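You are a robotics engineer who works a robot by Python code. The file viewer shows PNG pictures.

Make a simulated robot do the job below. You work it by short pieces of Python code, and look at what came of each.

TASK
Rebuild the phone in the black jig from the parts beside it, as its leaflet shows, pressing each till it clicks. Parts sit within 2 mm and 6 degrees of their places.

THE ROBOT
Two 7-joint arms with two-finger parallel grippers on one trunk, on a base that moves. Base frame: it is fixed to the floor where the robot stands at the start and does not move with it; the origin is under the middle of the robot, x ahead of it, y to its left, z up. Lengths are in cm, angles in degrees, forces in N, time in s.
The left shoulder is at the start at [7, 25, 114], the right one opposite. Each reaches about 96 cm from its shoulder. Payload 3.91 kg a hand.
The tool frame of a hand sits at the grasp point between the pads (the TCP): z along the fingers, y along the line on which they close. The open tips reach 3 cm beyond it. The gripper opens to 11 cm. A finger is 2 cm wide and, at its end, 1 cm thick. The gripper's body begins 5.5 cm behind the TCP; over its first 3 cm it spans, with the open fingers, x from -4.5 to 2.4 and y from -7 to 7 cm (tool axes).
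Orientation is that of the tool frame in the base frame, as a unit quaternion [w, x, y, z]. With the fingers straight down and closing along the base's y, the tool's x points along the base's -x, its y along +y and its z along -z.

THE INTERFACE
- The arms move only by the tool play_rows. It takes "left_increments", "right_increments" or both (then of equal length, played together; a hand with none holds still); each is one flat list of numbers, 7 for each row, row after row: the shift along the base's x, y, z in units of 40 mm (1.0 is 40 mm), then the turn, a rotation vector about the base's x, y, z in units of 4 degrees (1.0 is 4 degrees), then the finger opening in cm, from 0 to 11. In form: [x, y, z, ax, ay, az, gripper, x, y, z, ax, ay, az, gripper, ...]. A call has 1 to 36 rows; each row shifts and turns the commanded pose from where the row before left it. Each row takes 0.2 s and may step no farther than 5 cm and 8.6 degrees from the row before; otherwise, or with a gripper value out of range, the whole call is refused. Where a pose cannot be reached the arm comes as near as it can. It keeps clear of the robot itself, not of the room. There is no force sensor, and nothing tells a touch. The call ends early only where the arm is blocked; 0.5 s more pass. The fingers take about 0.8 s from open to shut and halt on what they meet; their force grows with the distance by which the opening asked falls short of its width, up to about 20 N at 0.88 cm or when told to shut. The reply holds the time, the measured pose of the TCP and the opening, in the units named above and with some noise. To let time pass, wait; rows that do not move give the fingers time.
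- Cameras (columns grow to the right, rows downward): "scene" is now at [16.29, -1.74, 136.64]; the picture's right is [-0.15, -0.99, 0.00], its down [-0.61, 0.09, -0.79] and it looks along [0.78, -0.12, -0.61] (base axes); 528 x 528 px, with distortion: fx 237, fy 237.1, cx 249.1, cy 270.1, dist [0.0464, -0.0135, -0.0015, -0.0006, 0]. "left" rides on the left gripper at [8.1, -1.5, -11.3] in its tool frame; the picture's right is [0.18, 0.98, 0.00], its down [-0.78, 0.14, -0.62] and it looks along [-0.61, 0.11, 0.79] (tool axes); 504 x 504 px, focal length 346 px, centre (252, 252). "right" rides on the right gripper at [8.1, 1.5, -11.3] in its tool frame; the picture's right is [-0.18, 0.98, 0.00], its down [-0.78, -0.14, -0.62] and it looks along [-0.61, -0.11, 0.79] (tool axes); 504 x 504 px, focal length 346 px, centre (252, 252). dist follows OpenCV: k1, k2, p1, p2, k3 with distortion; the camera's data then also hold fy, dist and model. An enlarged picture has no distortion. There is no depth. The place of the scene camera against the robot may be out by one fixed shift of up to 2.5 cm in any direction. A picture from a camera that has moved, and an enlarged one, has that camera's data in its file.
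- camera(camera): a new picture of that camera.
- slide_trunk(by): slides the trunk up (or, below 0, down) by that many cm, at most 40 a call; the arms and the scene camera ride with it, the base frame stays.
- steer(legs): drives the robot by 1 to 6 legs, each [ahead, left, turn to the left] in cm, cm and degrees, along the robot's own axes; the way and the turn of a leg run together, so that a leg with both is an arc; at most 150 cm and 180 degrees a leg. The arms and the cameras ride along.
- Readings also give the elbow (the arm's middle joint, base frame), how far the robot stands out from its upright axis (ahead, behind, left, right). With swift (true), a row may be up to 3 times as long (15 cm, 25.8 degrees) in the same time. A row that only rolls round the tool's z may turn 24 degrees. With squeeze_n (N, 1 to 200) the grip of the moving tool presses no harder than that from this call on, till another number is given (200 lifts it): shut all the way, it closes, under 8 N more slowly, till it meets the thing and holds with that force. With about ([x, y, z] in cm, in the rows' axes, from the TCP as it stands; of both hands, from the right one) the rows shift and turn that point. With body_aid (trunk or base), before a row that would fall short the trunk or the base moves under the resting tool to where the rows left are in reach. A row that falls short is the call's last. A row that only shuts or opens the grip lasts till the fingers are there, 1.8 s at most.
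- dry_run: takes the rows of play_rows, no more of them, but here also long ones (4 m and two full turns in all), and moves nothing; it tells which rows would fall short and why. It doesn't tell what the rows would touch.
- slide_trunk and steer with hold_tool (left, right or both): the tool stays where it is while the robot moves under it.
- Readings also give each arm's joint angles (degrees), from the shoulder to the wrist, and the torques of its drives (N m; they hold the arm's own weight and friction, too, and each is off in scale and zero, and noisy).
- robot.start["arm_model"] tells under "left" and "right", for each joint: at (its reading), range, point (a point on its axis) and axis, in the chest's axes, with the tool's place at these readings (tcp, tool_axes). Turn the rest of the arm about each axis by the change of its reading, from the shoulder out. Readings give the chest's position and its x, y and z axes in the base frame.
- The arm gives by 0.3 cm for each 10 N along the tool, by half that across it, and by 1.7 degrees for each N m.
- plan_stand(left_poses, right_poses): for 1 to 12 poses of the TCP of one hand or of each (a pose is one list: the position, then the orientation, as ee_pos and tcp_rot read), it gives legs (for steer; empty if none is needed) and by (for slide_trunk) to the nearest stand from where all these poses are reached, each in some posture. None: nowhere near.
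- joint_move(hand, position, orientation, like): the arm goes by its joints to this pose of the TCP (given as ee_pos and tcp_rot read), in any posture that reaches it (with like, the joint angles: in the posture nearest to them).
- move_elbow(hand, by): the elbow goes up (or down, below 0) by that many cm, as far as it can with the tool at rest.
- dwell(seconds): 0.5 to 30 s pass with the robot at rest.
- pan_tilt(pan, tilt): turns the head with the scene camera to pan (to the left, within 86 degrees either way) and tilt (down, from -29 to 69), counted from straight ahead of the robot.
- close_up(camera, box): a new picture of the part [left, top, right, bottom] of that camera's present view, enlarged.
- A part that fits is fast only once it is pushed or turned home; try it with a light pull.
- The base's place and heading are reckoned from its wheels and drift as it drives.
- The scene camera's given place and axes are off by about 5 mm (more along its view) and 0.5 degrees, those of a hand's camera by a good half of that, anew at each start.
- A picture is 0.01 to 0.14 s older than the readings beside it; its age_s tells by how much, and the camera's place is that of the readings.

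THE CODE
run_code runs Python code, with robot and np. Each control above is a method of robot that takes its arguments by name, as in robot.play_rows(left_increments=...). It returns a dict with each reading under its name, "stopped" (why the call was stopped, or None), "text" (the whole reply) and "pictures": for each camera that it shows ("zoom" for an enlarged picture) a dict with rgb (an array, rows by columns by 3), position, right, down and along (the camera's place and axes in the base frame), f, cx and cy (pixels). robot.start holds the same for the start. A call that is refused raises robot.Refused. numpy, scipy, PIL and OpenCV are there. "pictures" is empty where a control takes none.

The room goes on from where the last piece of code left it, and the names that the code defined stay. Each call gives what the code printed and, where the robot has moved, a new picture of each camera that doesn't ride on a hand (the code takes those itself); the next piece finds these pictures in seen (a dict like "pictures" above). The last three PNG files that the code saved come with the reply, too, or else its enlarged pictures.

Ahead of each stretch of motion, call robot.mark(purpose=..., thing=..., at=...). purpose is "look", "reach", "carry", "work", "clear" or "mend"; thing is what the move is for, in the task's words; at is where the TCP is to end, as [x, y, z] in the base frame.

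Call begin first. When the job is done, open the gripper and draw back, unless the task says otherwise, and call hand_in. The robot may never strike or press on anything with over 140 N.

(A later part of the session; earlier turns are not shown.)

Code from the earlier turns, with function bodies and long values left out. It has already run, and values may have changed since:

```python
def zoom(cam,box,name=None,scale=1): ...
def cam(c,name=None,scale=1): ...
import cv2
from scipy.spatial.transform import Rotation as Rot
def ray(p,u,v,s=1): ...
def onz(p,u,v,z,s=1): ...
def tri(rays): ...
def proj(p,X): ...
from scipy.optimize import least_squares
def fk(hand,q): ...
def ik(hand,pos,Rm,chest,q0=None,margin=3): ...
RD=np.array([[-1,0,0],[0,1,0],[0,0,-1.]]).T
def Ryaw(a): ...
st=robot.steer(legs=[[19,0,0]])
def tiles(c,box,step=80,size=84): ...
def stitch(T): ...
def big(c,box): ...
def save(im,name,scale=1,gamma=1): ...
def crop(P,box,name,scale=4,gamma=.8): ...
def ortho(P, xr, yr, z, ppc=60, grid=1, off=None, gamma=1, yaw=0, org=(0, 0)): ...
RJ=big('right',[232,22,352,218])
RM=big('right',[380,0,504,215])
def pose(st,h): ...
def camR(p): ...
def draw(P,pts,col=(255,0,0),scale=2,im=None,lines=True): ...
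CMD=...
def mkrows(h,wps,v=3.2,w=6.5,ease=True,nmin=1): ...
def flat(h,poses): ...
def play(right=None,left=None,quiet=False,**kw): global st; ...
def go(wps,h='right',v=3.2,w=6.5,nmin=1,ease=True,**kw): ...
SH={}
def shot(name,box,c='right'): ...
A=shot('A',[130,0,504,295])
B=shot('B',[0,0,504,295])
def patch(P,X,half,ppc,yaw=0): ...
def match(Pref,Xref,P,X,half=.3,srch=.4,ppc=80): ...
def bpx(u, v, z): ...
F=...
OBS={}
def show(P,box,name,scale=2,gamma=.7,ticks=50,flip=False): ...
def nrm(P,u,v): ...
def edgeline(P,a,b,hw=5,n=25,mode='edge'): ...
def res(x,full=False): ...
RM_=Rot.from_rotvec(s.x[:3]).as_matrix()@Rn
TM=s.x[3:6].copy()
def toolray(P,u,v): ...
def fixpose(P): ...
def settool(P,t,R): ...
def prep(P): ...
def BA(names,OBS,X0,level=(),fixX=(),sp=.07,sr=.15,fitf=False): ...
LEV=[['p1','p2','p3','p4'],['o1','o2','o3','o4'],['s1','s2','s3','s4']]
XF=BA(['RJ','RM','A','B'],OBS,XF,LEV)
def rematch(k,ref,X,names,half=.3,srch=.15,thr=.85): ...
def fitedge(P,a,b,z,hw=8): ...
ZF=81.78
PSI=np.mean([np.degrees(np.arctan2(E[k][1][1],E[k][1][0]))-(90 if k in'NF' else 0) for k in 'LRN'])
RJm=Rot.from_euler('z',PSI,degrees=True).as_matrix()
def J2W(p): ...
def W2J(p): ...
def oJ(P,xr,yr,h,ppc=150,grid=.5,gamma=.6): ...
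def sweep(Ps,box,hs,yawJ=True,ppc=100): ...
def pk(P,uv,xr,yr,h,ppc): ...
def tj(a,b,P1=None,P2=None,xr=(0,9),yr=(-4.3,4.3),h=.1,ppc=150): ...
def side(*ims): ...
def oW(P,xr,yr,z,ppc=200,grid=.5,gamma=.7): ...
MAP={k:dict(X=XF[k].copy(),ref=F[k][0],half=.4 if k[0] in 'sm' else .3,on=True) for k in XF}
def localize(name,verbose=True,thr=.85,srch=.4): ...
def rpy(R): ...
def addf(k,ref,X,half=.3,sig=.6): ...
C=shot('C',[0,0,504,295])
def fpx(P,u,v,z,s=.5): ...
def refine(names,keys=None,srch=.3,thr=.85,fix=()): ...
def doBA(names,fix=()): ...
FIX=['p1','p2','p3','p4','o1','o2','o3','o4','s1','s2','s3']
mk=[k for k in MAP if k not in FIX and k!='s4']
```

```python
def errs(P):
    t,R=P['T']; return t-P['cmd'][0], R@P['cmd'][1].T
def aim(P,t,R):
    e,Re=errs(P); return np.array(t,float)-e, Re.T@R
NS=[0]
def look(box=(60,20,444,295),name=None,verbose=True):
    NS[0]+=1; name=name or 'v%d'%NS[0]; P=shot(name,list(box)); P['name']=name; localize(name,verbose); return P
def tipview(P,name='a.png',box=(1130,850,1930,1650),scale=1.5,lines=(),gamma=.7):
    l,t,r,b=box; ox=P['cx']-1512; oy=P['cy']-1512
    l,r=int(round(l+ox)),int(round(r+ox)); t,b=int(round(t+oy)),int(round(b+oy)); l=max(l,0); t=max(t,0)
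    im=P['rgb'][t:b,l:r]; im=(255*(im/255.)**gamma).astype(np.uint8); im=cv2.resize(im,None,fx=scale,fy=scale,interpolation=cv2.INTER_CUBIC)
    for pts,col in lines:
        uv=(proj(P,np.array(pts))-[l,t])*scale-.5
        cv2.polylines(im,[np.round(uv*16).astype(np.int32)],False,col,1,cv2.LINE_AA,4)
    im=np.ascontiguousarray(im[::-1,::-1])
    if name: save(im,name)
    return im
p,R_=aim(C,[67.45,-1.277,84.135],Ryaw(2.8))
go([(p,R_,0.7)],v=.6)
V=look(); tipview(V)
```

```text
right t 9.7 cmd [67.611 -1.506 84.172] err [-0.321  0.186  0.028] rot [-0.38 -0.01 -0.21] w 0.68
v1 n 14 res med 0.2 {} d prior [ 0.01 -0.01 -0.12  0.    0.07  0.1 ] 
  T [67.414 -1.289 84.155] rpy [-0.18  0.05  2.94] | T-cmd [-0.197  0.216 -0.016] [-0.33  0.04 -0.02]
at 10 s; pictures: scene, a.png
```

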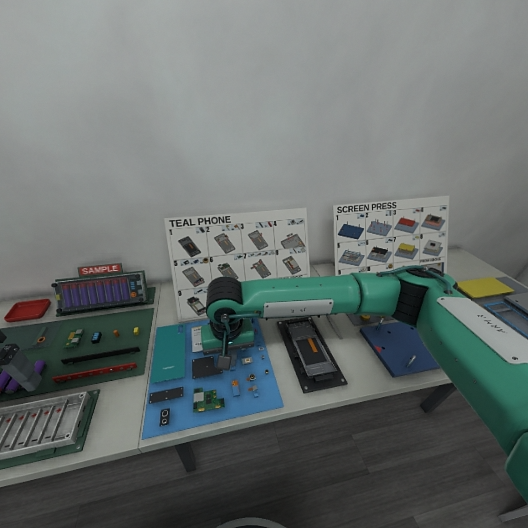

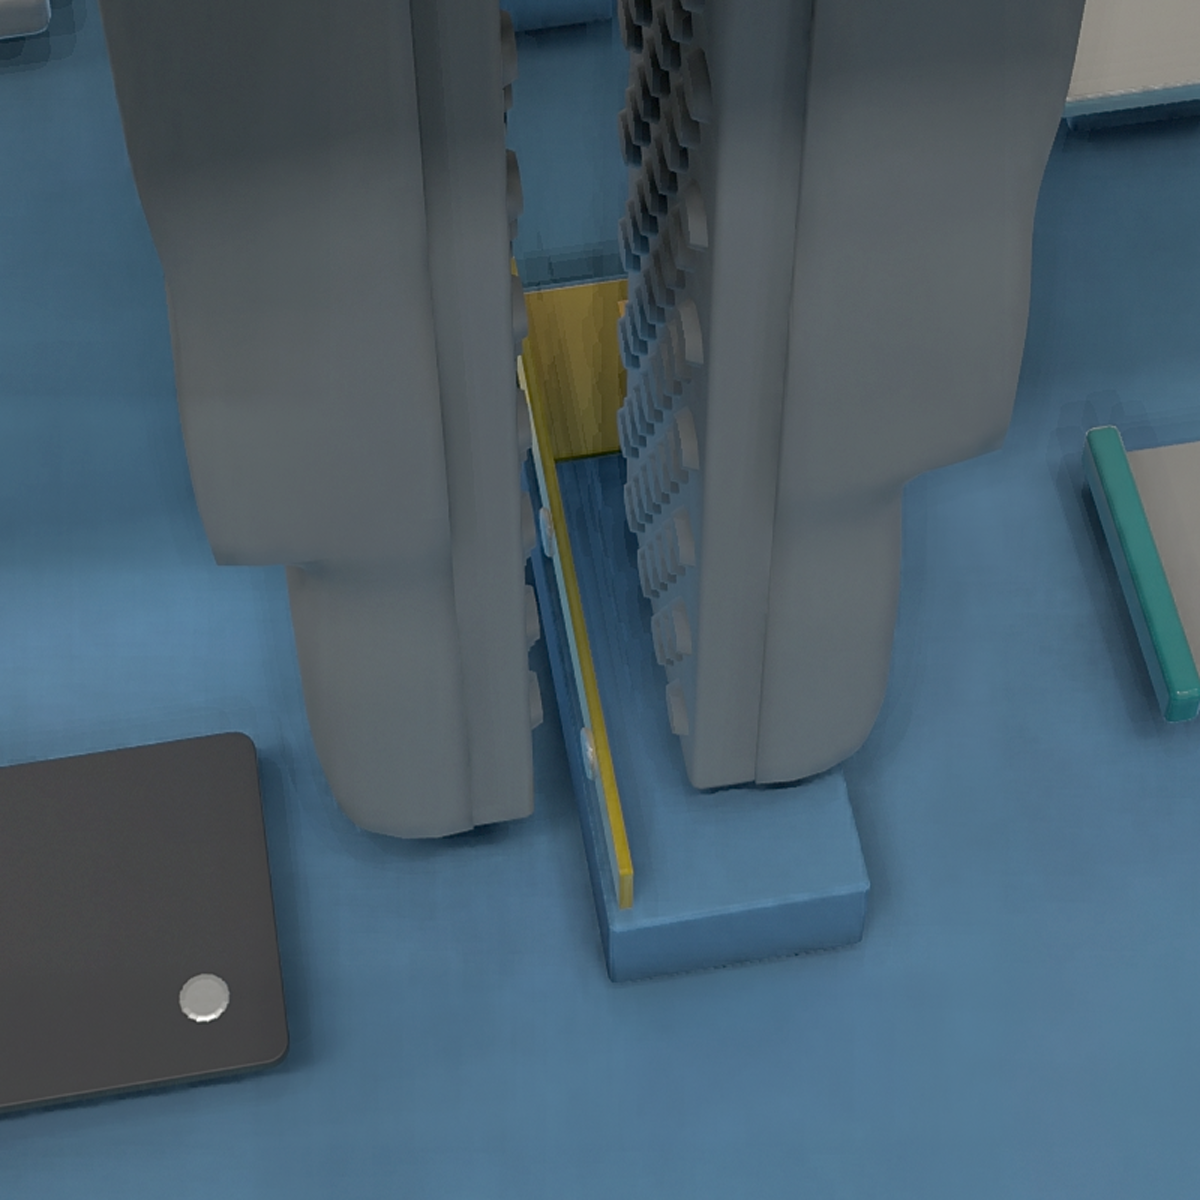

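```python
def grip(g,h='right',n=1,**kw): return play(**{h:[(CMD[h][0],CMD[h][1],g)]*n},**kw)
grip(0,squeeze_n=7)
V=look(); tipview(V)
```

```text
right t 10.5 cmd [67.611 -1.506 84.172] err [-0.031  0.196  0.038] rot [0.2  0.01 0.02] w 0.03
v2 n 14 res med 0.2 {} d prior [-0.1  -0.    0.01 -0.06  0.01 -0.04] 
  T [67.485 -1.319 84.178] rpy [0.29 0.02 2.96] | T-cmd [-0.126  0.187  0.006] [ 0.14  0.03 -0.  ]
at 11 s; pictures: scene, a.png
```

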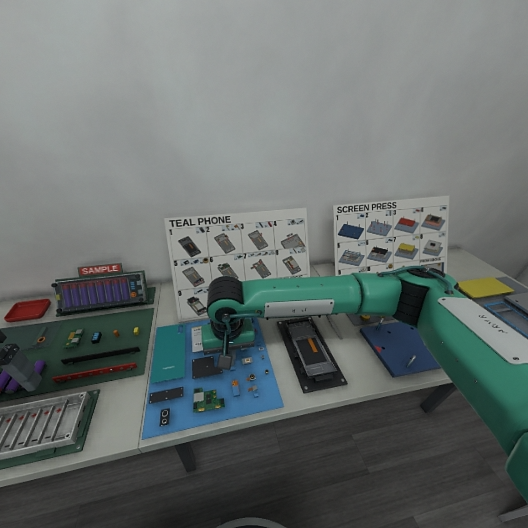

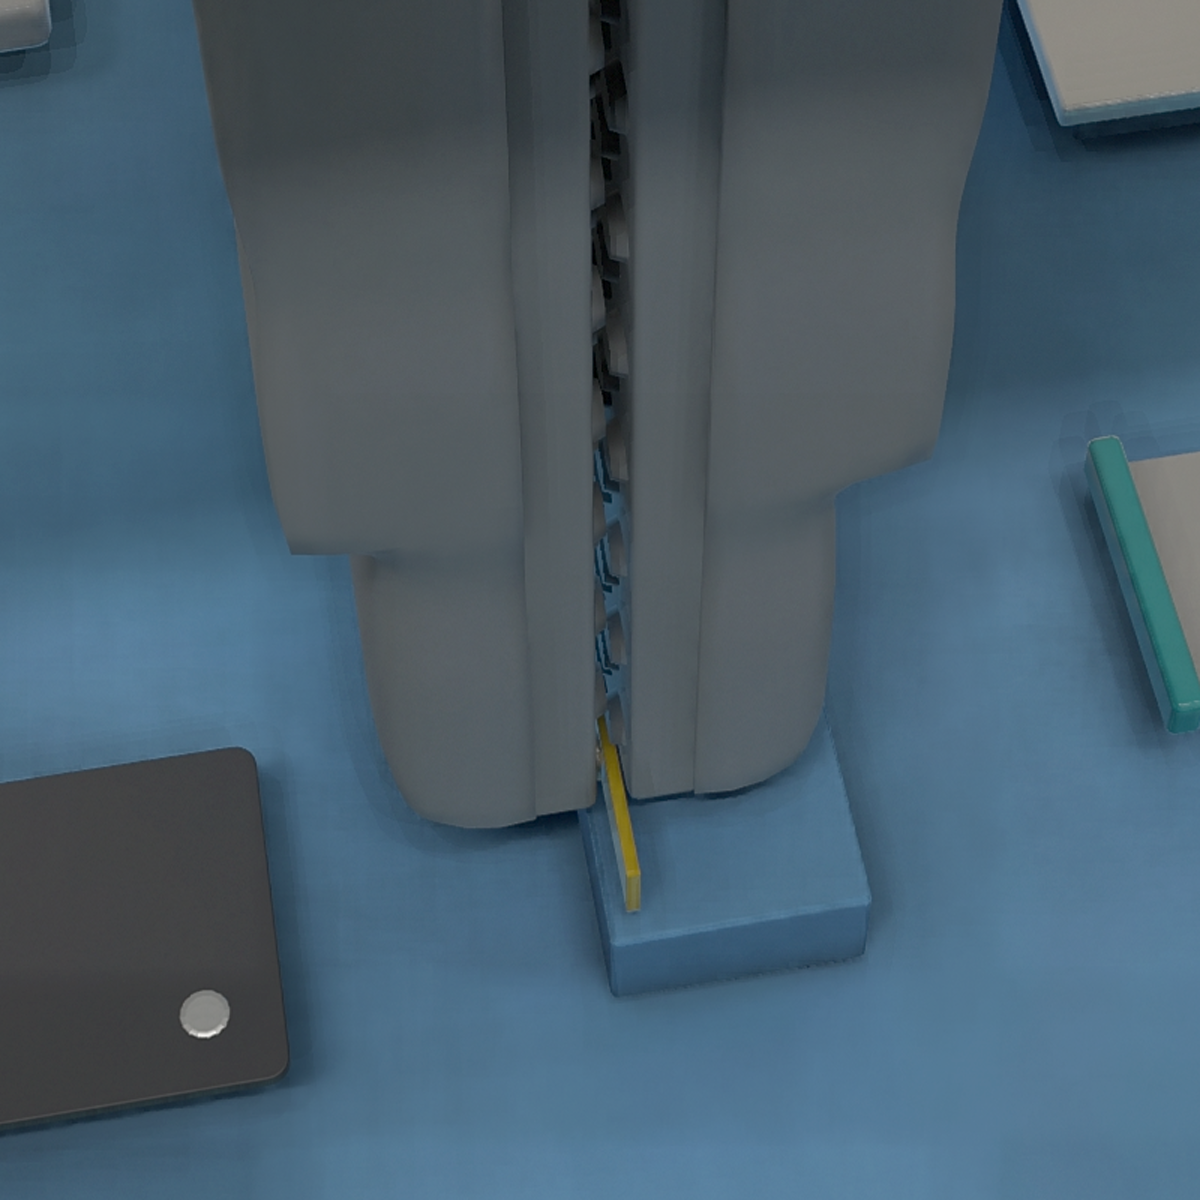

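```python
def tvray(P,u,v,box=(1130,850,1930,1650),scale=1.5):
    l,t,r,b=box; ox=P['cx']-1512; oy=P['cy']-1512
    r=int(round(r+ox)); b=int(round(b+oy)); return ray(P,r-u/scale,b-v/scale)
def tvz(P,u,v,z,**k): o,d=tvray(P,u,v,**k); return o+d*(z-o[2])/d[2]
def intool(P,X): t,R=P['T']; return (np.asarray(X)-t)@R
for P,a,b in((SH['v1'],(626,872),(626,905)),(V,(633,872),(633,909))):
    X=tvz(P,*a,81.32); Y=tvz(P,*b,80.91); print(X,Y,intool(P,X),intool(P,Y))
Yn=intool(V,tvz(V,633,909,80.91)); print(Yn)
MAP['ypad']['on']=False
def addJ(k,p,ref='A',half=.25,sig=1.): addf(k,ref,J2W(p),half,sig)
for k,p in {'r1':(3.21,1.99,.06),'r2':(3.21,-1.99,.06),'r3':(-6.0,2.19,.05),'r4':(-6.0,-.38,.05),'r5':(-7.4,2.19,.05),'r6':(-7.4,-.38,.05),'r7':(6.58,3.19,.06),'r8':(6.58,-1.48,.06),'r9':(7.58,1.61,.06),'r10':(-.55,-3.19,.25),'r11':(-.55,3.19,.25),'r12':(-6.15,2.5,.12),'r13':(-7.22,2.5,.12),'r14':(6.2,-1.9,.125),'r15':(-5.6,-.7,.12)}.items(): addJ(k,p)
rk=['r%d'%i for i in range(1,16)]
for it in range(2): refine(['RJ','A','B'],rk,srch=.15,thr=.85)
for k in rk: print(k,W2J(MAP[k]['X']),{n:float(np.linalg.norm(proj(SH[n],MAP[k]['X'])-uv).round(1)) for n,uv in OBS[k].items()})
```

```text
[65.953 -1.35  81.32 ] [65.965 -1.355 80.91 ] [1.46  0.023 2.837] [1.447 0.019 3.247]
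[66.03  -1.394 81.32 ] [66.02  -1.393 80.91 ] [ 1.456 -0.014  2.858] [ 1.466 -0.015  3.268]
[ 1.466 -0.015  3.268]
r1 [3.203 1.989 0.071] {'A': 0.0, 'RJ': 0.4, 'B': 0.3}
r2 [ 3.206 -1.989  0.066] {'A': 0.0, 'RJ': 0.2, 'B': 0.2}
r3 [-5.988  2.194 -0.019] {'A': 0.0, 'RJ': 0.1}
r4 [-5.993 -0.382  0.012] {'A': 0.0, 'RJ': 0.9, 'B': 1.1}
r5 [-7.396  2.193  0.01 ] {'A': 0.0, 'RJ': 0.2}
r6 [-7.404 -0.377  0.092] {'A': 0.0, 'RJ': 0.7}
r7 [6.461 3.173 0.207] {'A': 0.0, 'RJ': 1.6, 'B': 0.8}
r8 [ 6.565 -1.478  0.079] {'A': 0.0, 'RJ': 0.2, 'B': 0.4}
r9 [7.57  1.61  0.072] {'A': 0.0, 'RJ': 0.5, 'B': 0.6}
r10 [-0.531 -3.198  0.209] {'A': 0.0, 'RJ': 0.3, 'B': 0.6}
r11 [-0.538  3.193  0.225] {'A': 0.0, 'RJ': 0.3, 'B': 0.7}
r12 [-6.146  2.502  0.097] {'A': 0.0, 'RJ': 0.4}
r13 [-7.217  2.502  0.097] {'A': 0.0, 'RJ': 0.4}
r14 [ 6.202 -1.9    0.122] {'A': 0.0, 'RJ': 0.2, 'B': 0.3}
r15 [-5.595 -0.702  0.095] {'A': 0.0, 'RJ': 0.4, 'B': 0.4}
at 11 s; pictures: none, as the robot has not moved
```

```python
for k,h in {'r3':.035,'r4':.035,'r5':.035,'r6':.035,'r7':.07,'r12':.11,'r13':.11}.items(): MAP[k]['X']=onz(A,*OBS[k]['A'],ZF+h)
RJ0=Ryaw(PSI)
tg=J2W([1.67,3.535,3.25])
robot.mark(purpose="carry",thing="yellow side-key flex",at=tg.round(2).tolist())
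e=np.array([-.14,.14,-.02]); c=CMD['right'][0]
go([(c+[0,0,1.2],None,None),(c+[.3,-2,2.6],None,None),(tg-e+[0,1.5,1.8],Ryaw(PSI+.15),None),(tg-e+[0,0,.8],None,None)],v=2.6)
V=look(); print(W2J(V['T'][0]))
def boxJ(x0,x1,y0,y1,h0,h1=None):
    f=lambda h:[J2W(p) for p in([x0,y0,h],[x1,y0,h],[x1,y1,h],[x0,y1,h],[x0,y0,h])]
    return f(h0) if h1 is None else f(h0)+f(h1)
tipview(V,lines=[(boxJ(.21,4.21,3.5,3.57,0),(255,0,0))])
```

```text
right t 12.9 cmd [ 70.519 -18.871  85.85 ] err [-0.149 -0.009  0.04 ] rot [ 0.    0.   -0.27] w 0.03
v3 n 15 res med 0.2 {'r4': 1.6} d prior [ 0.04  0.06 -0.03  0.11  0.05  0.07] 
  T [ 70.426 -18.817  85.96 ] rpy [0.06 0.1  2.95] | T-cmd [-0.093  0.054  0.11 ] [ 0.05  0.1  -0.08]
[1.713 3.447 4.18 ]
at 13 s; pictures: scene, a.png
```

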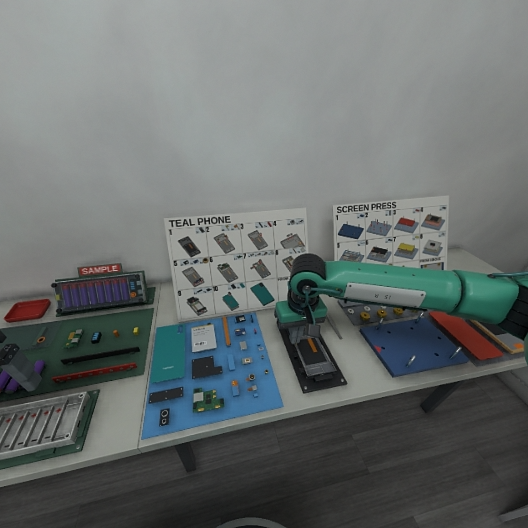

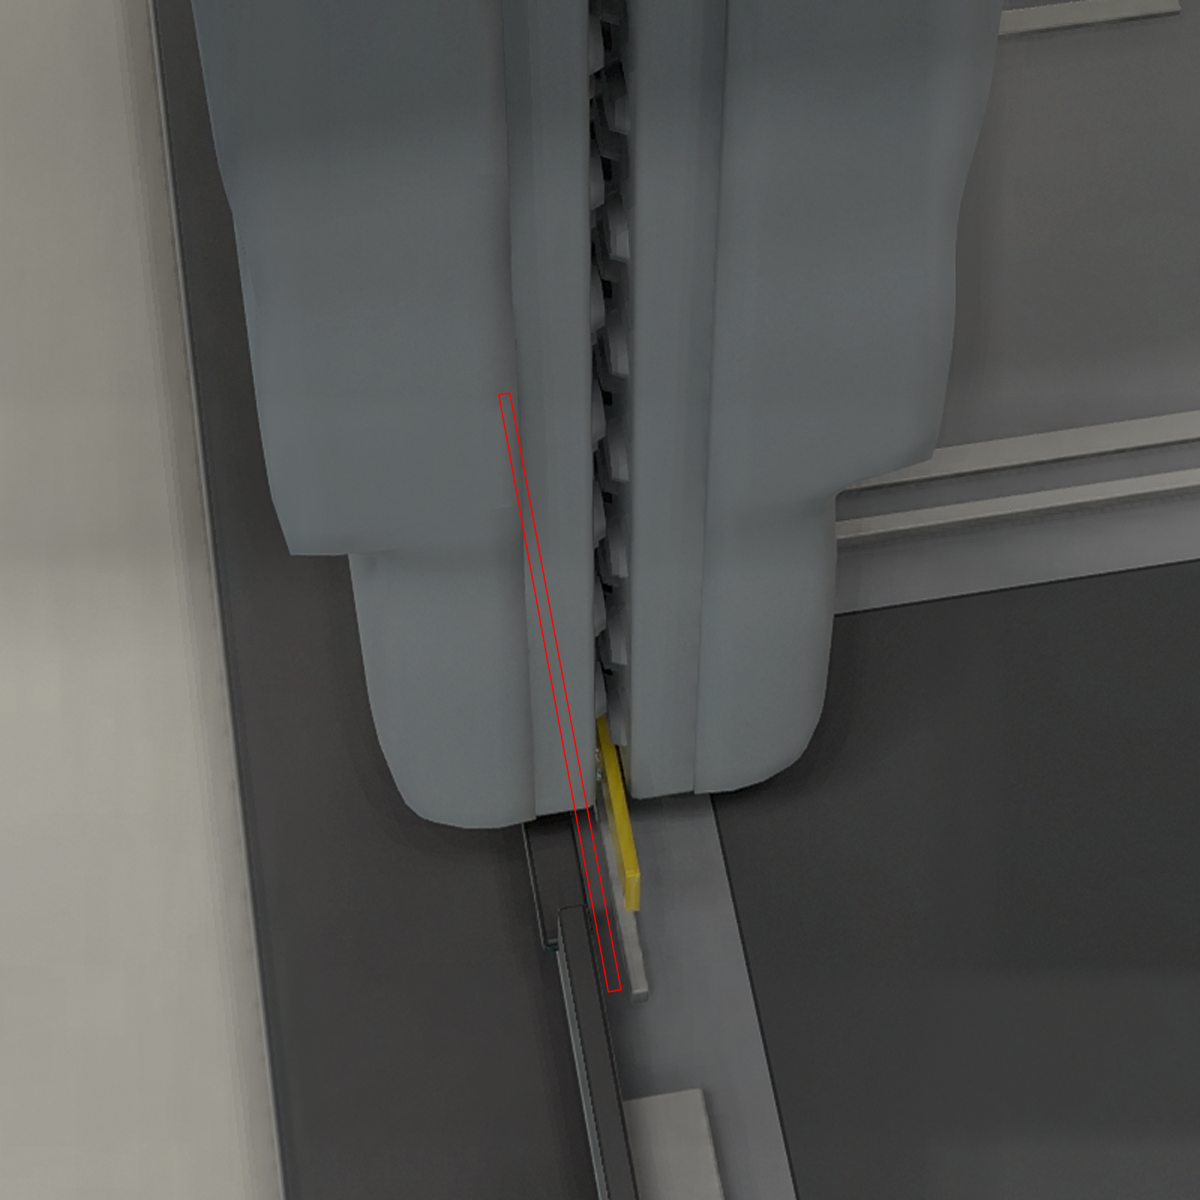

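```python
def toJ(P,pj,R=None,g=None,v=.5,pre=None,**kw):
    p,R_=aim(P,J2W(pj),RJ0 if R is None else R)
    return go(([] if pre is None else pre)+[(p,R_,g)],v=v,**kw)
toJ(V,[1.67,3.54,3.52])
V=look(); print(W2J(V['T'][0]))
tipview(V,lines=[(boxJ(.21,4.21,3.5,3.57,0),(255,0,0))],box=(1330,880,1730,1280),scale=2.5)
```

```text
right t 13.8 cmd [ 70.471 -18.78   85.19 ] err [-0.131  0.11   0.04 ] rot [-0.06  0.1  -0.2 ] w 0.03
v4 n 15 res med 0.3 {'r3': 3.6, 'r4': 1.9, 'r11': 1.6} d prior [ 0.04 -0.03 -0.02 -0.04  0.11  0.06] 
  T [ 70.406 -18.703  85.236] rpy [-0.18  0.13  2.9 ] | T-cmd [-0.065  0.077  0.047] [-0.13  0.22 -0.04]
[1.699 3.561 3.456]
at 14 s; pictures: scene, a.png
```

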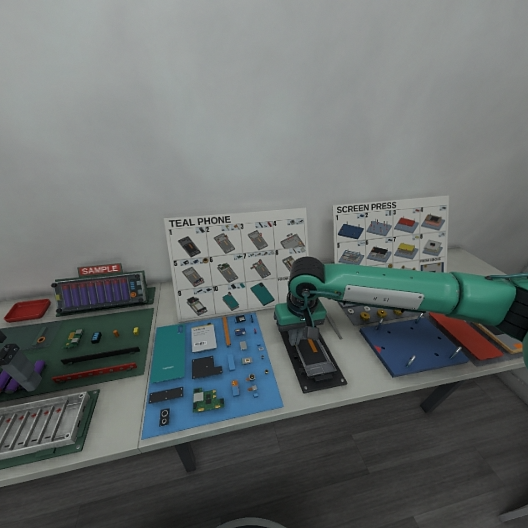

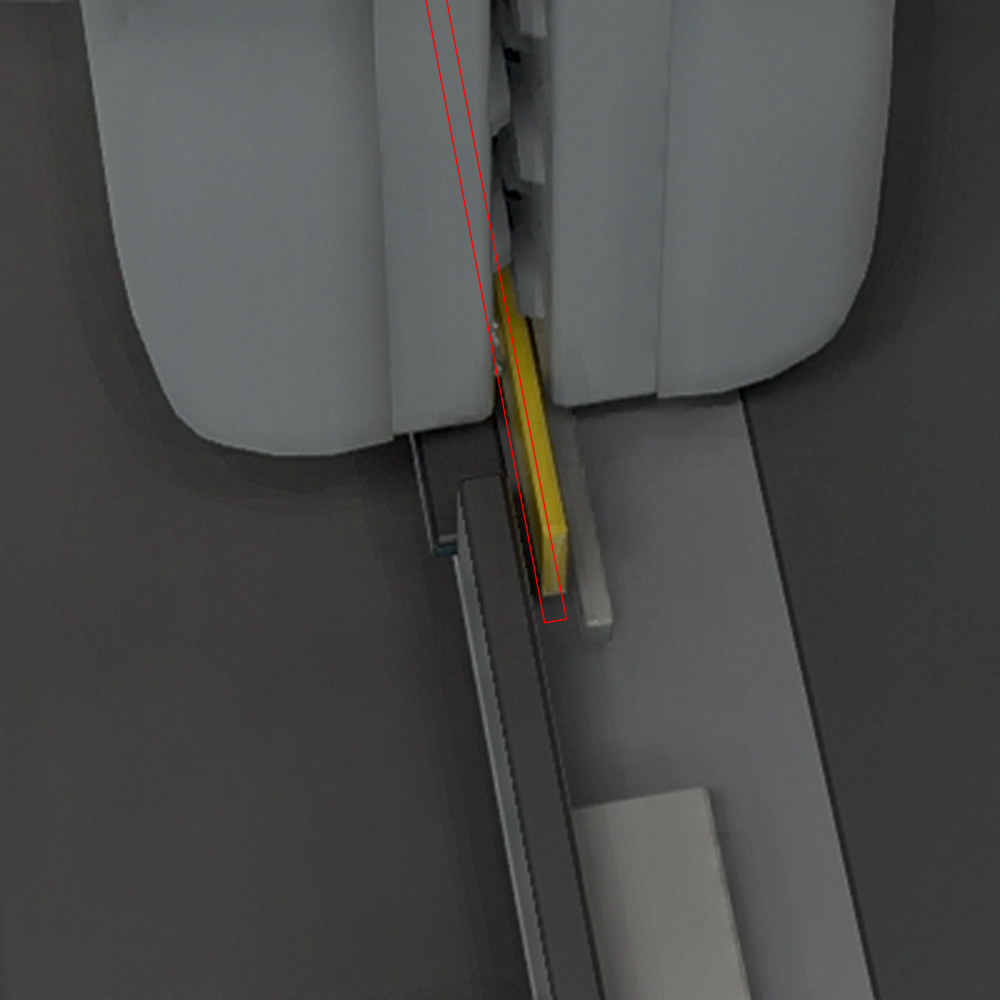

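```python
robot.mark(purpose="work",thing="press the yellow side-key flex home",at=tg.round(2).tolist())
tq0=np.array(st['right_joint torques'])
toJ(V,[1.67,3.555,3.25-.18],v=.15)
print(np.array(st['right_joint torques'])-tq0)
V=look(); print(W2J(V['T'][0]))
tipview(V,lines=[(boxJ(.21,4.21,3.5,3.57,0),(255,0,0))],box=(1330,880,1730,1280),scale=2.5)
```

```text
right t 14.9 cmd [ 70.443 -18.788  84.803] err [-0.063  0.098  0.167] rot [-0.25  0.22 -0.16] w 0.03
[-1.91  1.49 -1.48  0.16 -0.1   0.02 -0.12]
v5 n 15 res med 0.3 {'ear': 7.4, 'r3': 3.8, 'r4': 1.9, 'r15': 1.7} d prior [ 0.06  0.01 -0.    0.08  0.05 -0.04] 
  T [ 70.392 -18.719  85.044] rpy [0.01 0.09 2.78] | T-cmd [-0.051  0.069  0.241] [-0.12  0.31 -0.13]
[1.684 3.547 3.264]
at 15 s; pictures: scene, a.png
```

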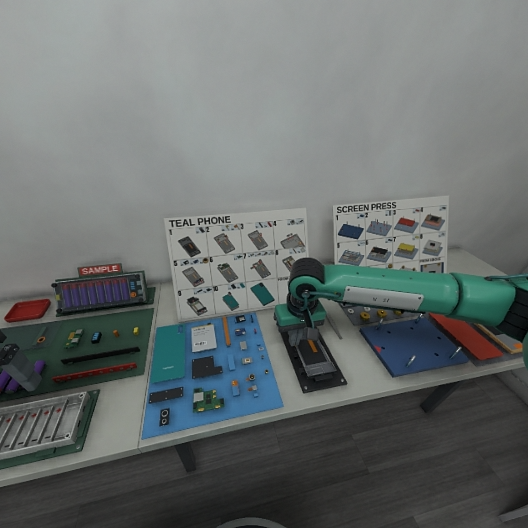

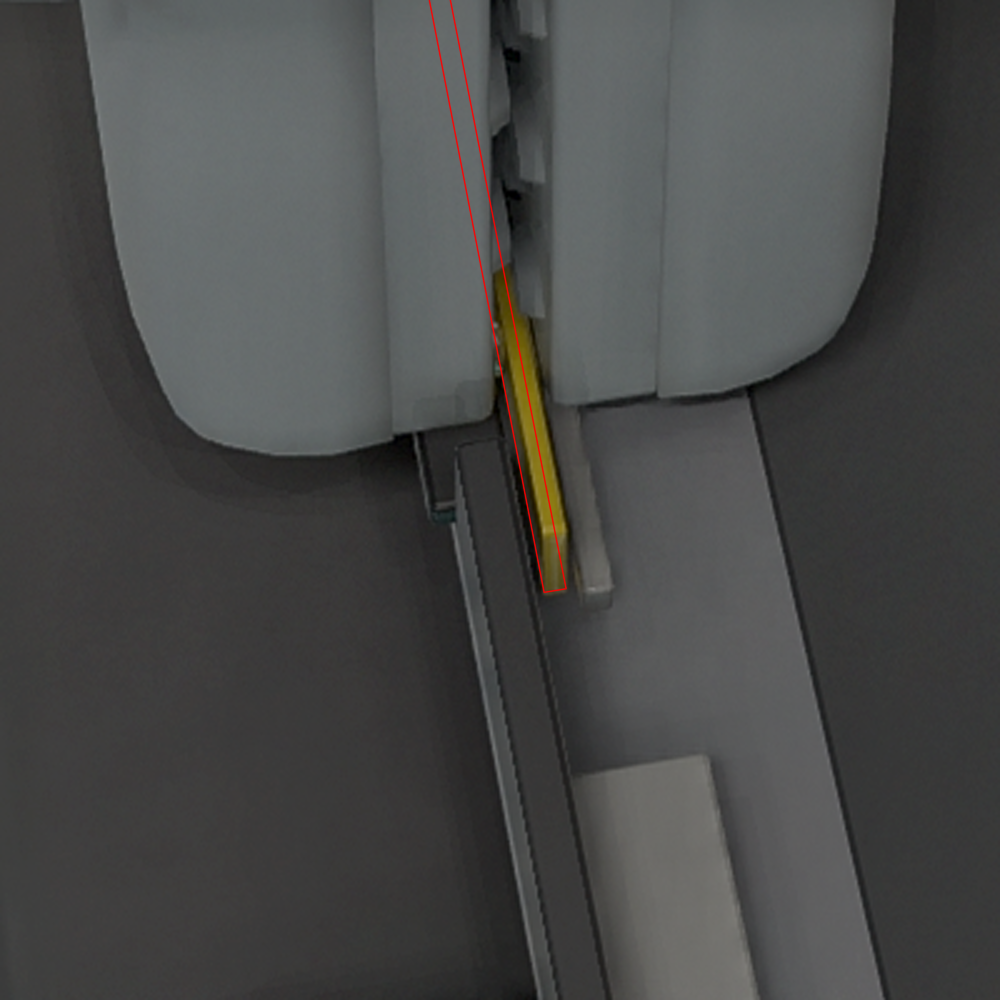

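```python
def dz(d,g=None,v=.15,**kw): return go([(CMD['right'][0]+[0,0,d],None,g)],v=v,**kw)
dz(-.2)
print(np.array(st['right_joint torques'])-tq0)
V=look(); print(W2J(V['T'][0]))
tipview(V,lines=[(boxJ(.21,4.21,3.5,3.57,0),(255,0,0))],box=(1330,880,1730,1280),scale=2.5)
```

```text
right t 15.7 cmd [ 70.443 -18.788  84.603] err [-0.073  0.128  0.317] rot [-0.25  0.22 -0.16] w 0.04
[-3.75  1.16 -2.92 -1.   -0.08  0.16 -0.06]
v6 n 15 res med 3.8 {'p2': 4.5, 'p3': 3.8, 'p4': 4.6, 'o1': 2.5, 'o3': 5.0, 'ear': 11.1, 'r4': 7.6, 'r8': 2.3, 'r10': 6.4, 'r15': 4.2} d prior [ 0.04 -0.22 -0.36  2.44  0.01 -0.01] 
  T [ 70.414 -18.868  84.651] rpy [ 2.34 -0.14  2.81] | T-cmd [-0.029 -0.08   0.048] [ 2.22  0.2  -0.09]
[1.698 3.396 2.871]
at 16 s; pictures: scene, a.png
```

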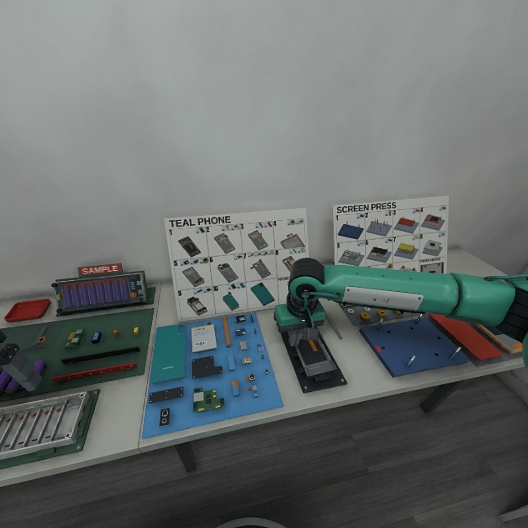

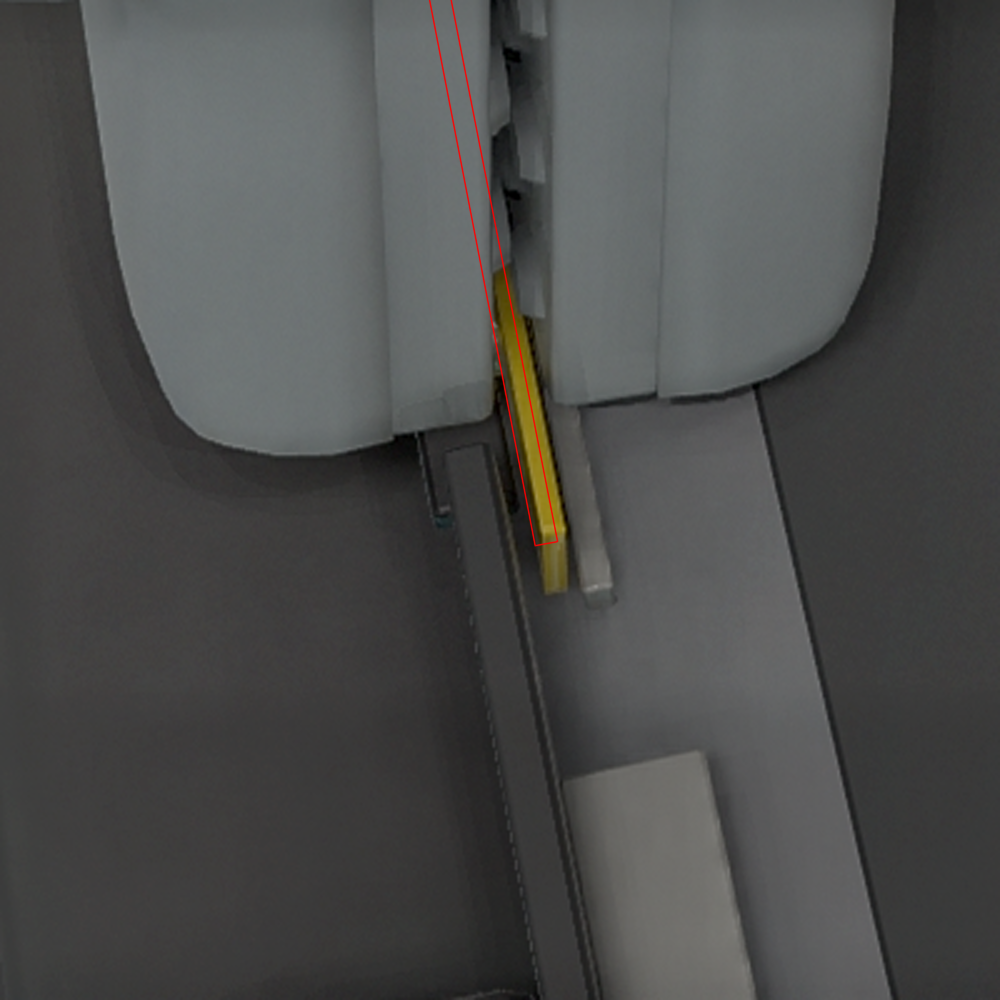

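```python
save(side(SH['v5']['rgb'][::-1,::-1][:,1000:],SH['v6']['rgb'][::-1,::-1][:,1000:]),'a.png',.55,.6)
SJ2=big('scene',[270,310,358,398]); save(SJ2['rgb'],'b.png',2,.7)
save(oJ(B,(-9,9),(2,6),-.3,70),'c.png')
```

```text
at 16 s; pictures: a.png, b.png, c.png
```

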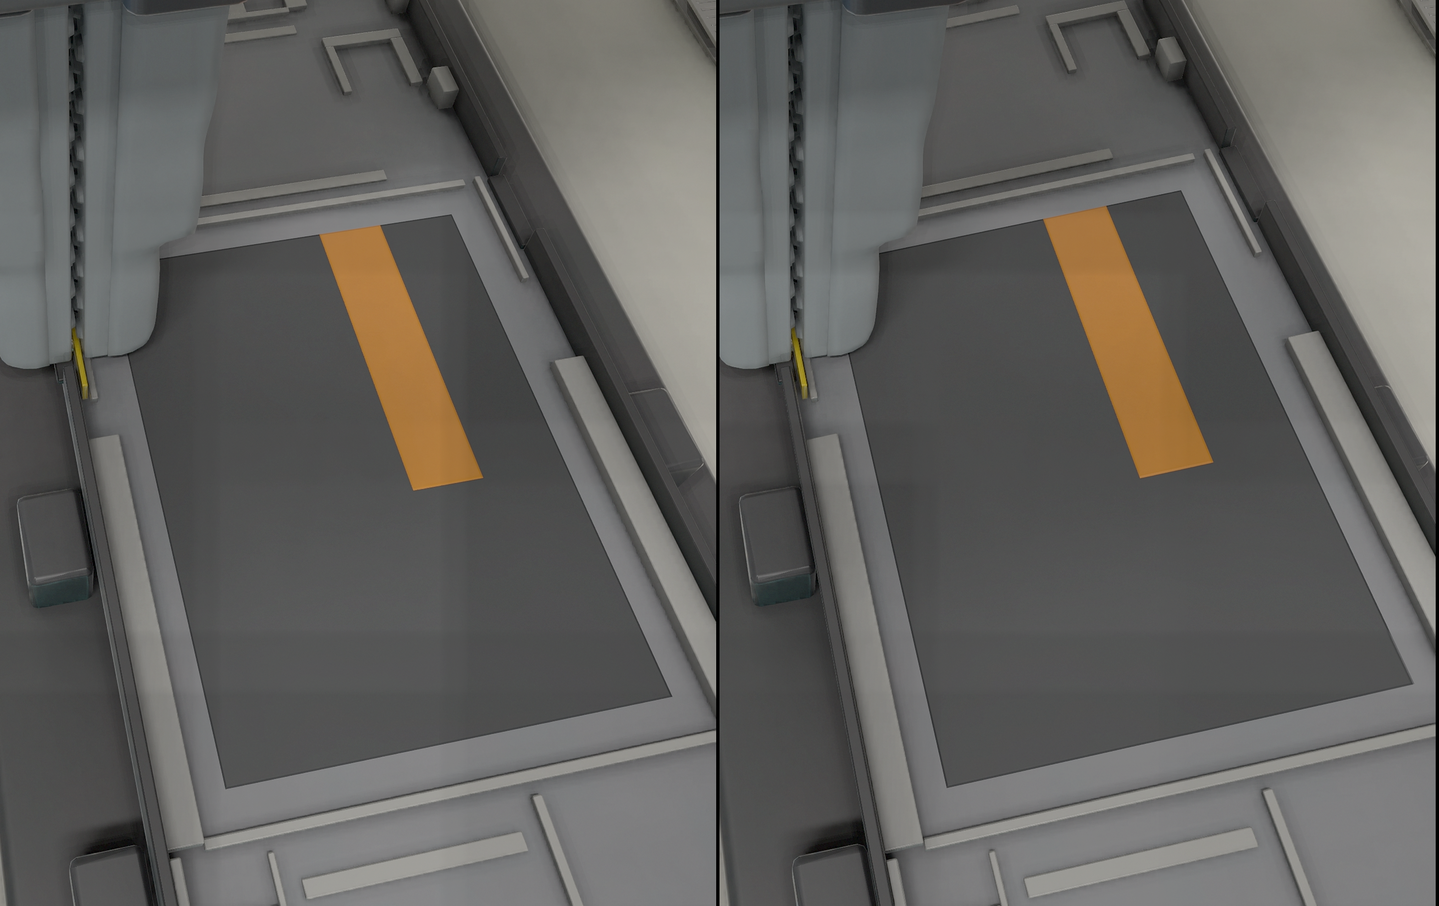

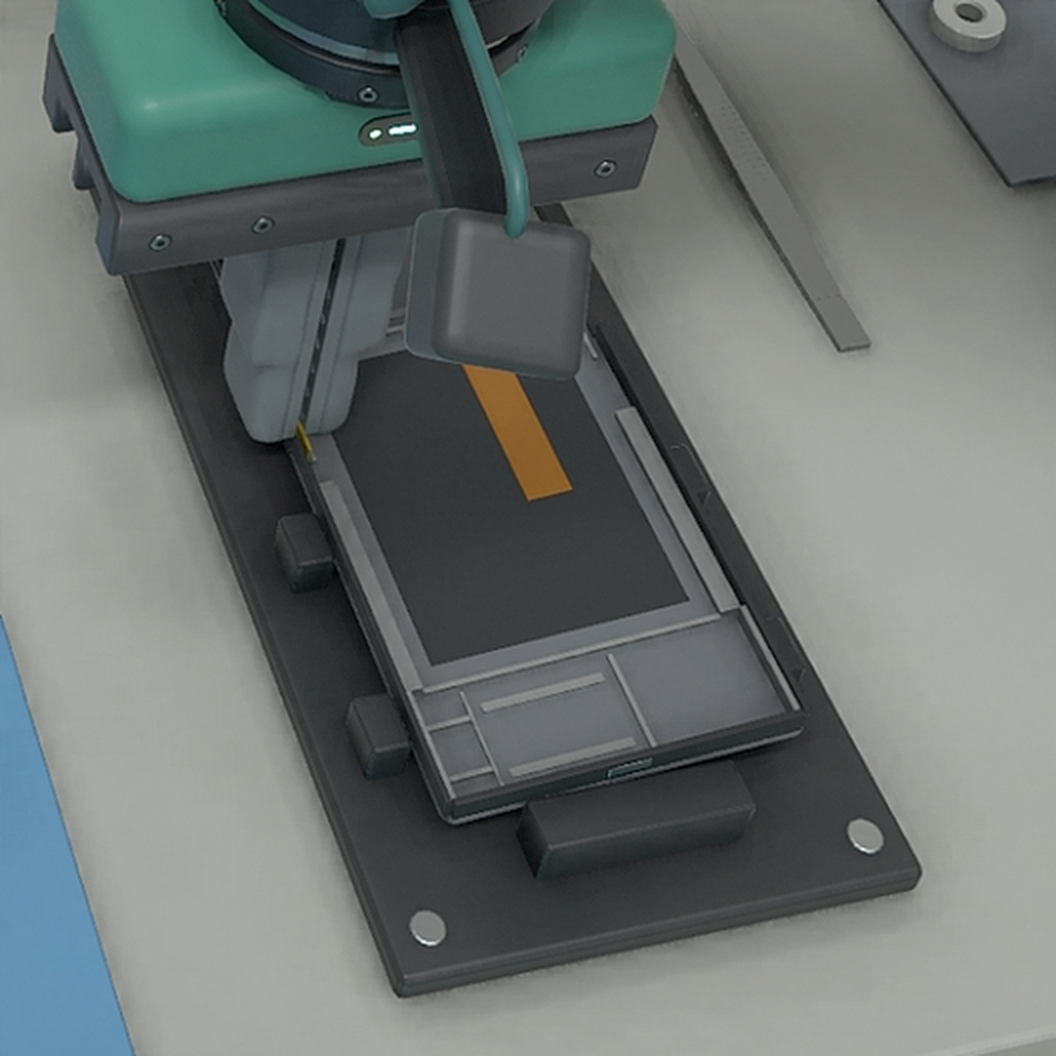

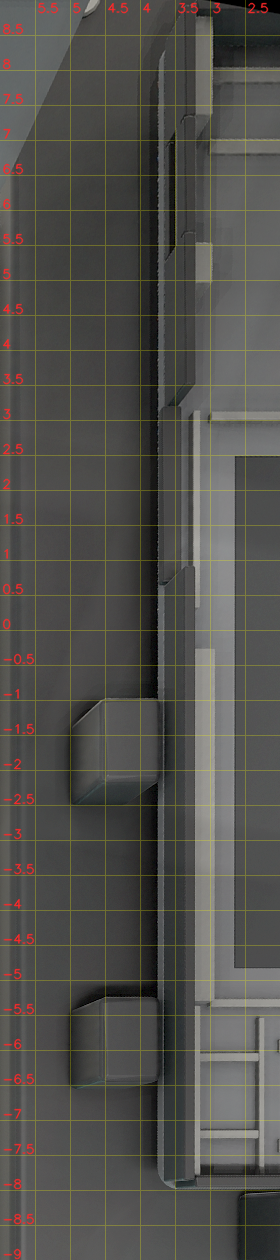

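```python
robot.mark(purpose="work",thing="ease off and check the yellow flex with a light pull",at=(tg+[0,0,.12]).round(2).tolist())
dz(.52,v=.13,squeeze_n=2)
def jigfeat():
    addf('j1','A',J2W([-1.65,4.3,.1]),half=.6,sig=.8); addf('j2','A',J2W([-5.85,4.3,.1]),half=.6,sig=.8)
V=look(); print(W2J(V['T'][0]))
tipview(V,lines=[(boxJ(.21,4.21,3.5,3.57,0),(255,0,0))],box=(1330,880,1730,1280),scale=2.5)
save(side(SH['v4']['rgb'][::-1,::-1][:,1000:],V['rgb'][::-1,::-1][:,1000:]),'b.png',.55,.6)
```

```text
right t 17.1 cmd [ 70.443 -18.788  85.123] err [-0.143  0.088  0.027] rot [ 0.11 -0.23 -0.05] w 0.01
v7 n 15 res med 0.4 {'ear': 11.5, 'r3': 4.6, 'r4': 1.5, 'r15': 2.1} d prior [ 0.02 -0.06 -0.05  0.3   0.08 -0.19] 
  T [ 70.332 -18.752  85.109] rpy [ 0.5  -0.35  2.7 ] | T-cmd [-0.11   0.036 -0.015] [ 0.39 -0.11 -0.21]
[1.623 3.517 3.329]
at 17 s; pictures: scene, a.png, b.png
```

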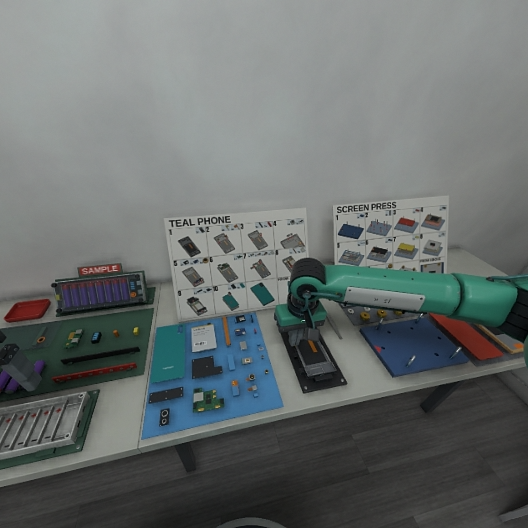

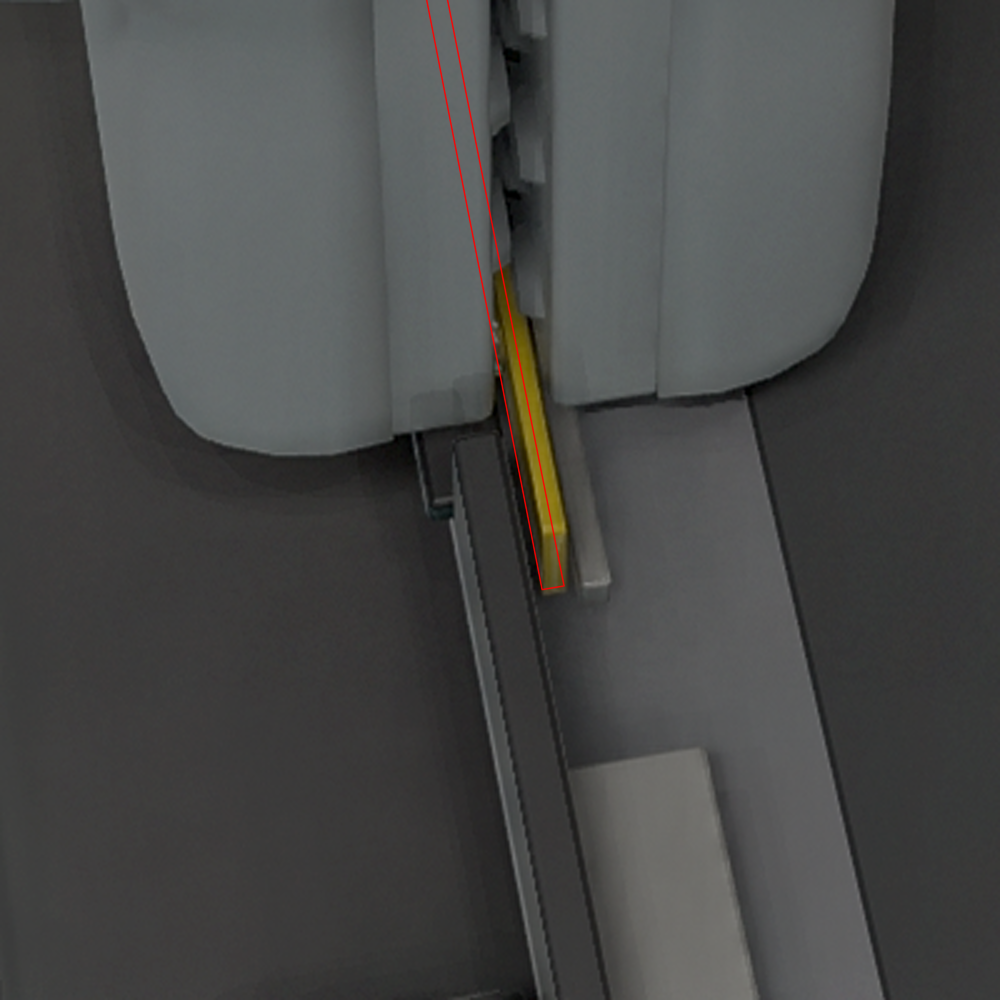

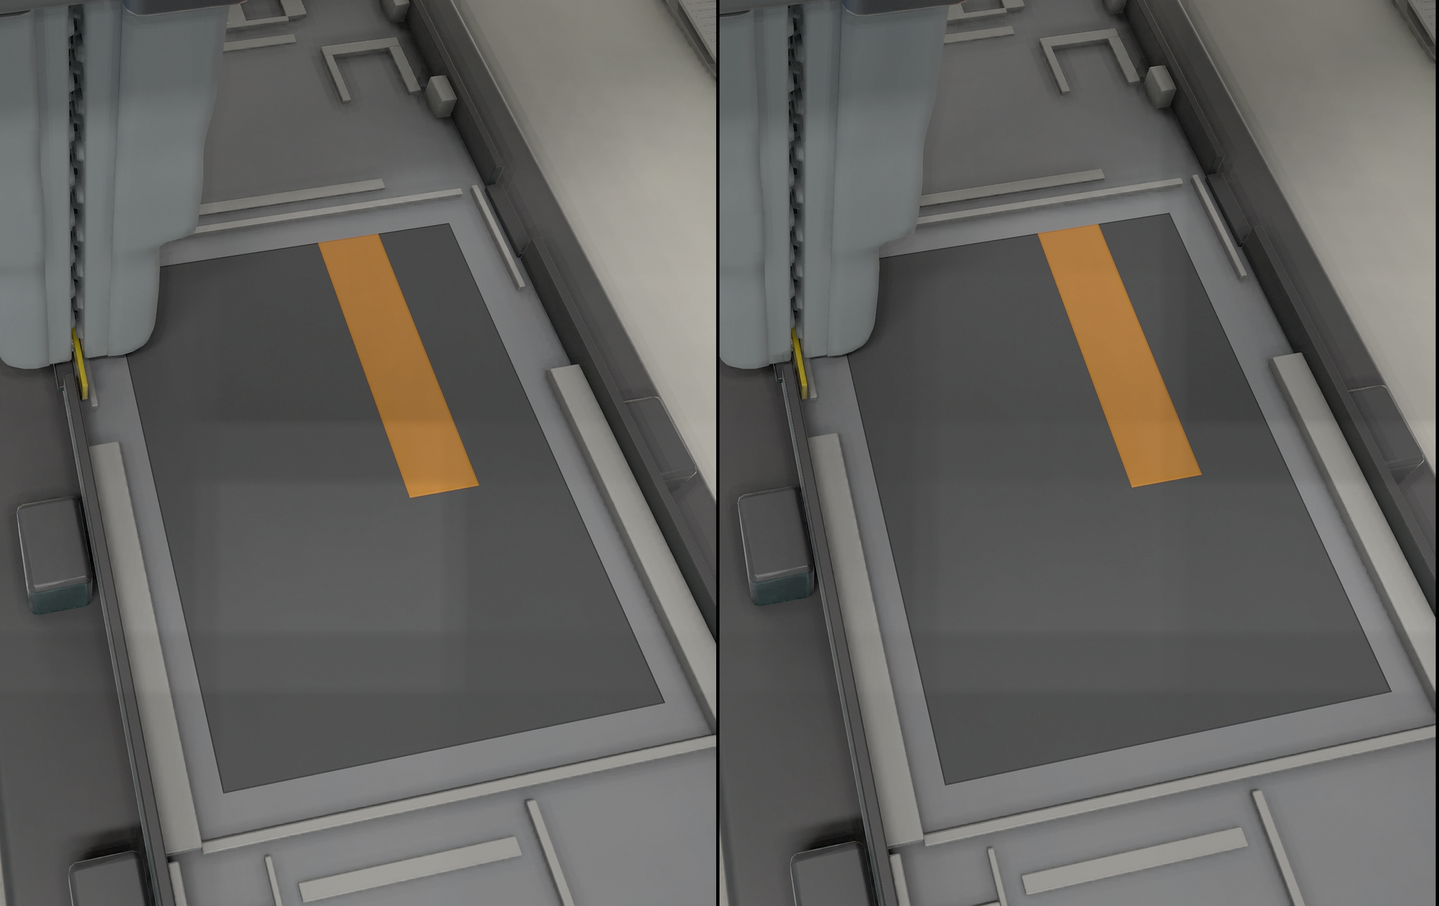

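```python
MAP['r3']['on']=False
dz(.15,v=.15)
FR=[k for k in MAP if k[0] in 'por' and k[1].isdigit()]
def locF(name,keys=None,srch=.5,verbose=True):
    """pose against the phone frame alone, with a weak prior"""
    P=SH[name]; keys=keys or [k for k in FR if MAP[k]['on']]; t0,R0=P['prior']; settool(P,t0,R0)
    for it,sr in enumerate((srch,.15,.08)):
        ob={}
        for k in keys:
            m=MAP[k]; Y,sc=match(SH[m['ref']],m['X'],P,m['X'],half=m['half'],srch=sr)
            if Y is not None and sc>.85: ob[k]=proj(P,Y)
        Xs=np.array([MAP[k]['X'] for k in ob]); uv=np.array([nrm(P,*ob[k]) for k in ob])
        def f(x):
            R=Rot.from_rotvec(np.radians(x[3:])).as_matrix()@R0; c=t0+x[:3]+R@TM; q=(Xs-c)@(R@RM_)
            return np.r_[((q[:,:2]/q[:,2:]-uv)*P['f']/.6).ravel(),x[:3]/.3,x[3:]/1.5]
        s=least_squares(f,np.zeros(6),loss='soft_l1',f_scale=1.5); s=least_squares(f,s.x,loss='cauchy',f_scale=2)
        settool(P,t0+s.x[:3],Rot.from_rotvec(np.radians(s.x[3:])).as_matrix()@R0)
    e=np.linalg.norm(s.fun[:-6].reshape(-1,2)*.6,axis=1)
    if verbose: print(name,'frame: n',len(ob),'res %.1f'%np.median(e),'J',W2J(P['T'][0]),'rpy',rpy(RJm.T@P['T'][1]),'d prior',s.x.round(2))
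V=look(verbose=False)
for n in('v4','v5','v6','v7',V['name']): locF(n)
tipview(V,lines=[(boxJ(.21,4.21,3.5,3.57,0),(255,0,0))],box=(1330,880,1730,1280),scale=2.5)
```

```text
right t 17.8 cmd [ 70.443 -18.788  85.273] err [-0.213  0.138  0.057] rot [ 0.11 -0.23 -0.05] w 0.01
v4 frame: n 13 res 0.3 J [1.701 3.547 3.477] rpy [0.04 0.15 0.02] d prior [ 0.04 -0.04  0.    0.18  0.14  0.05]
v5 frame: n 13 res 0.4 J [1.686 3.541 3.264] rpy [ 0.06  0.08 -0.09] d prior [ 0.06  0.   -0.    0.13  0.05 -0.04]
v6 frame: n 14 res 0.4 J [1.686 3.208 3.242] rpy [ 6.14 -0.   -0.08] d prior [ 0.04 -0.41  0.01  6.23  0.33 -0.03]
v7 frame: n 13 res 0.4 J [1.627 3.519 3.31 ] rpy [ 0.38 -0.36 -0.18] d prior [ 0.02 -0.06 -0.06  0.18  0.07 -0.2 ]
v8 frame: n 13 res 0.4 J [1.628 3.473 3.503] rpy [ 0.43 -0.41 -0.19] d prior [-0.   -0.07  0.02  0.22  0.03 -0.17]
at 18 s; pictures: scene, a.png
```

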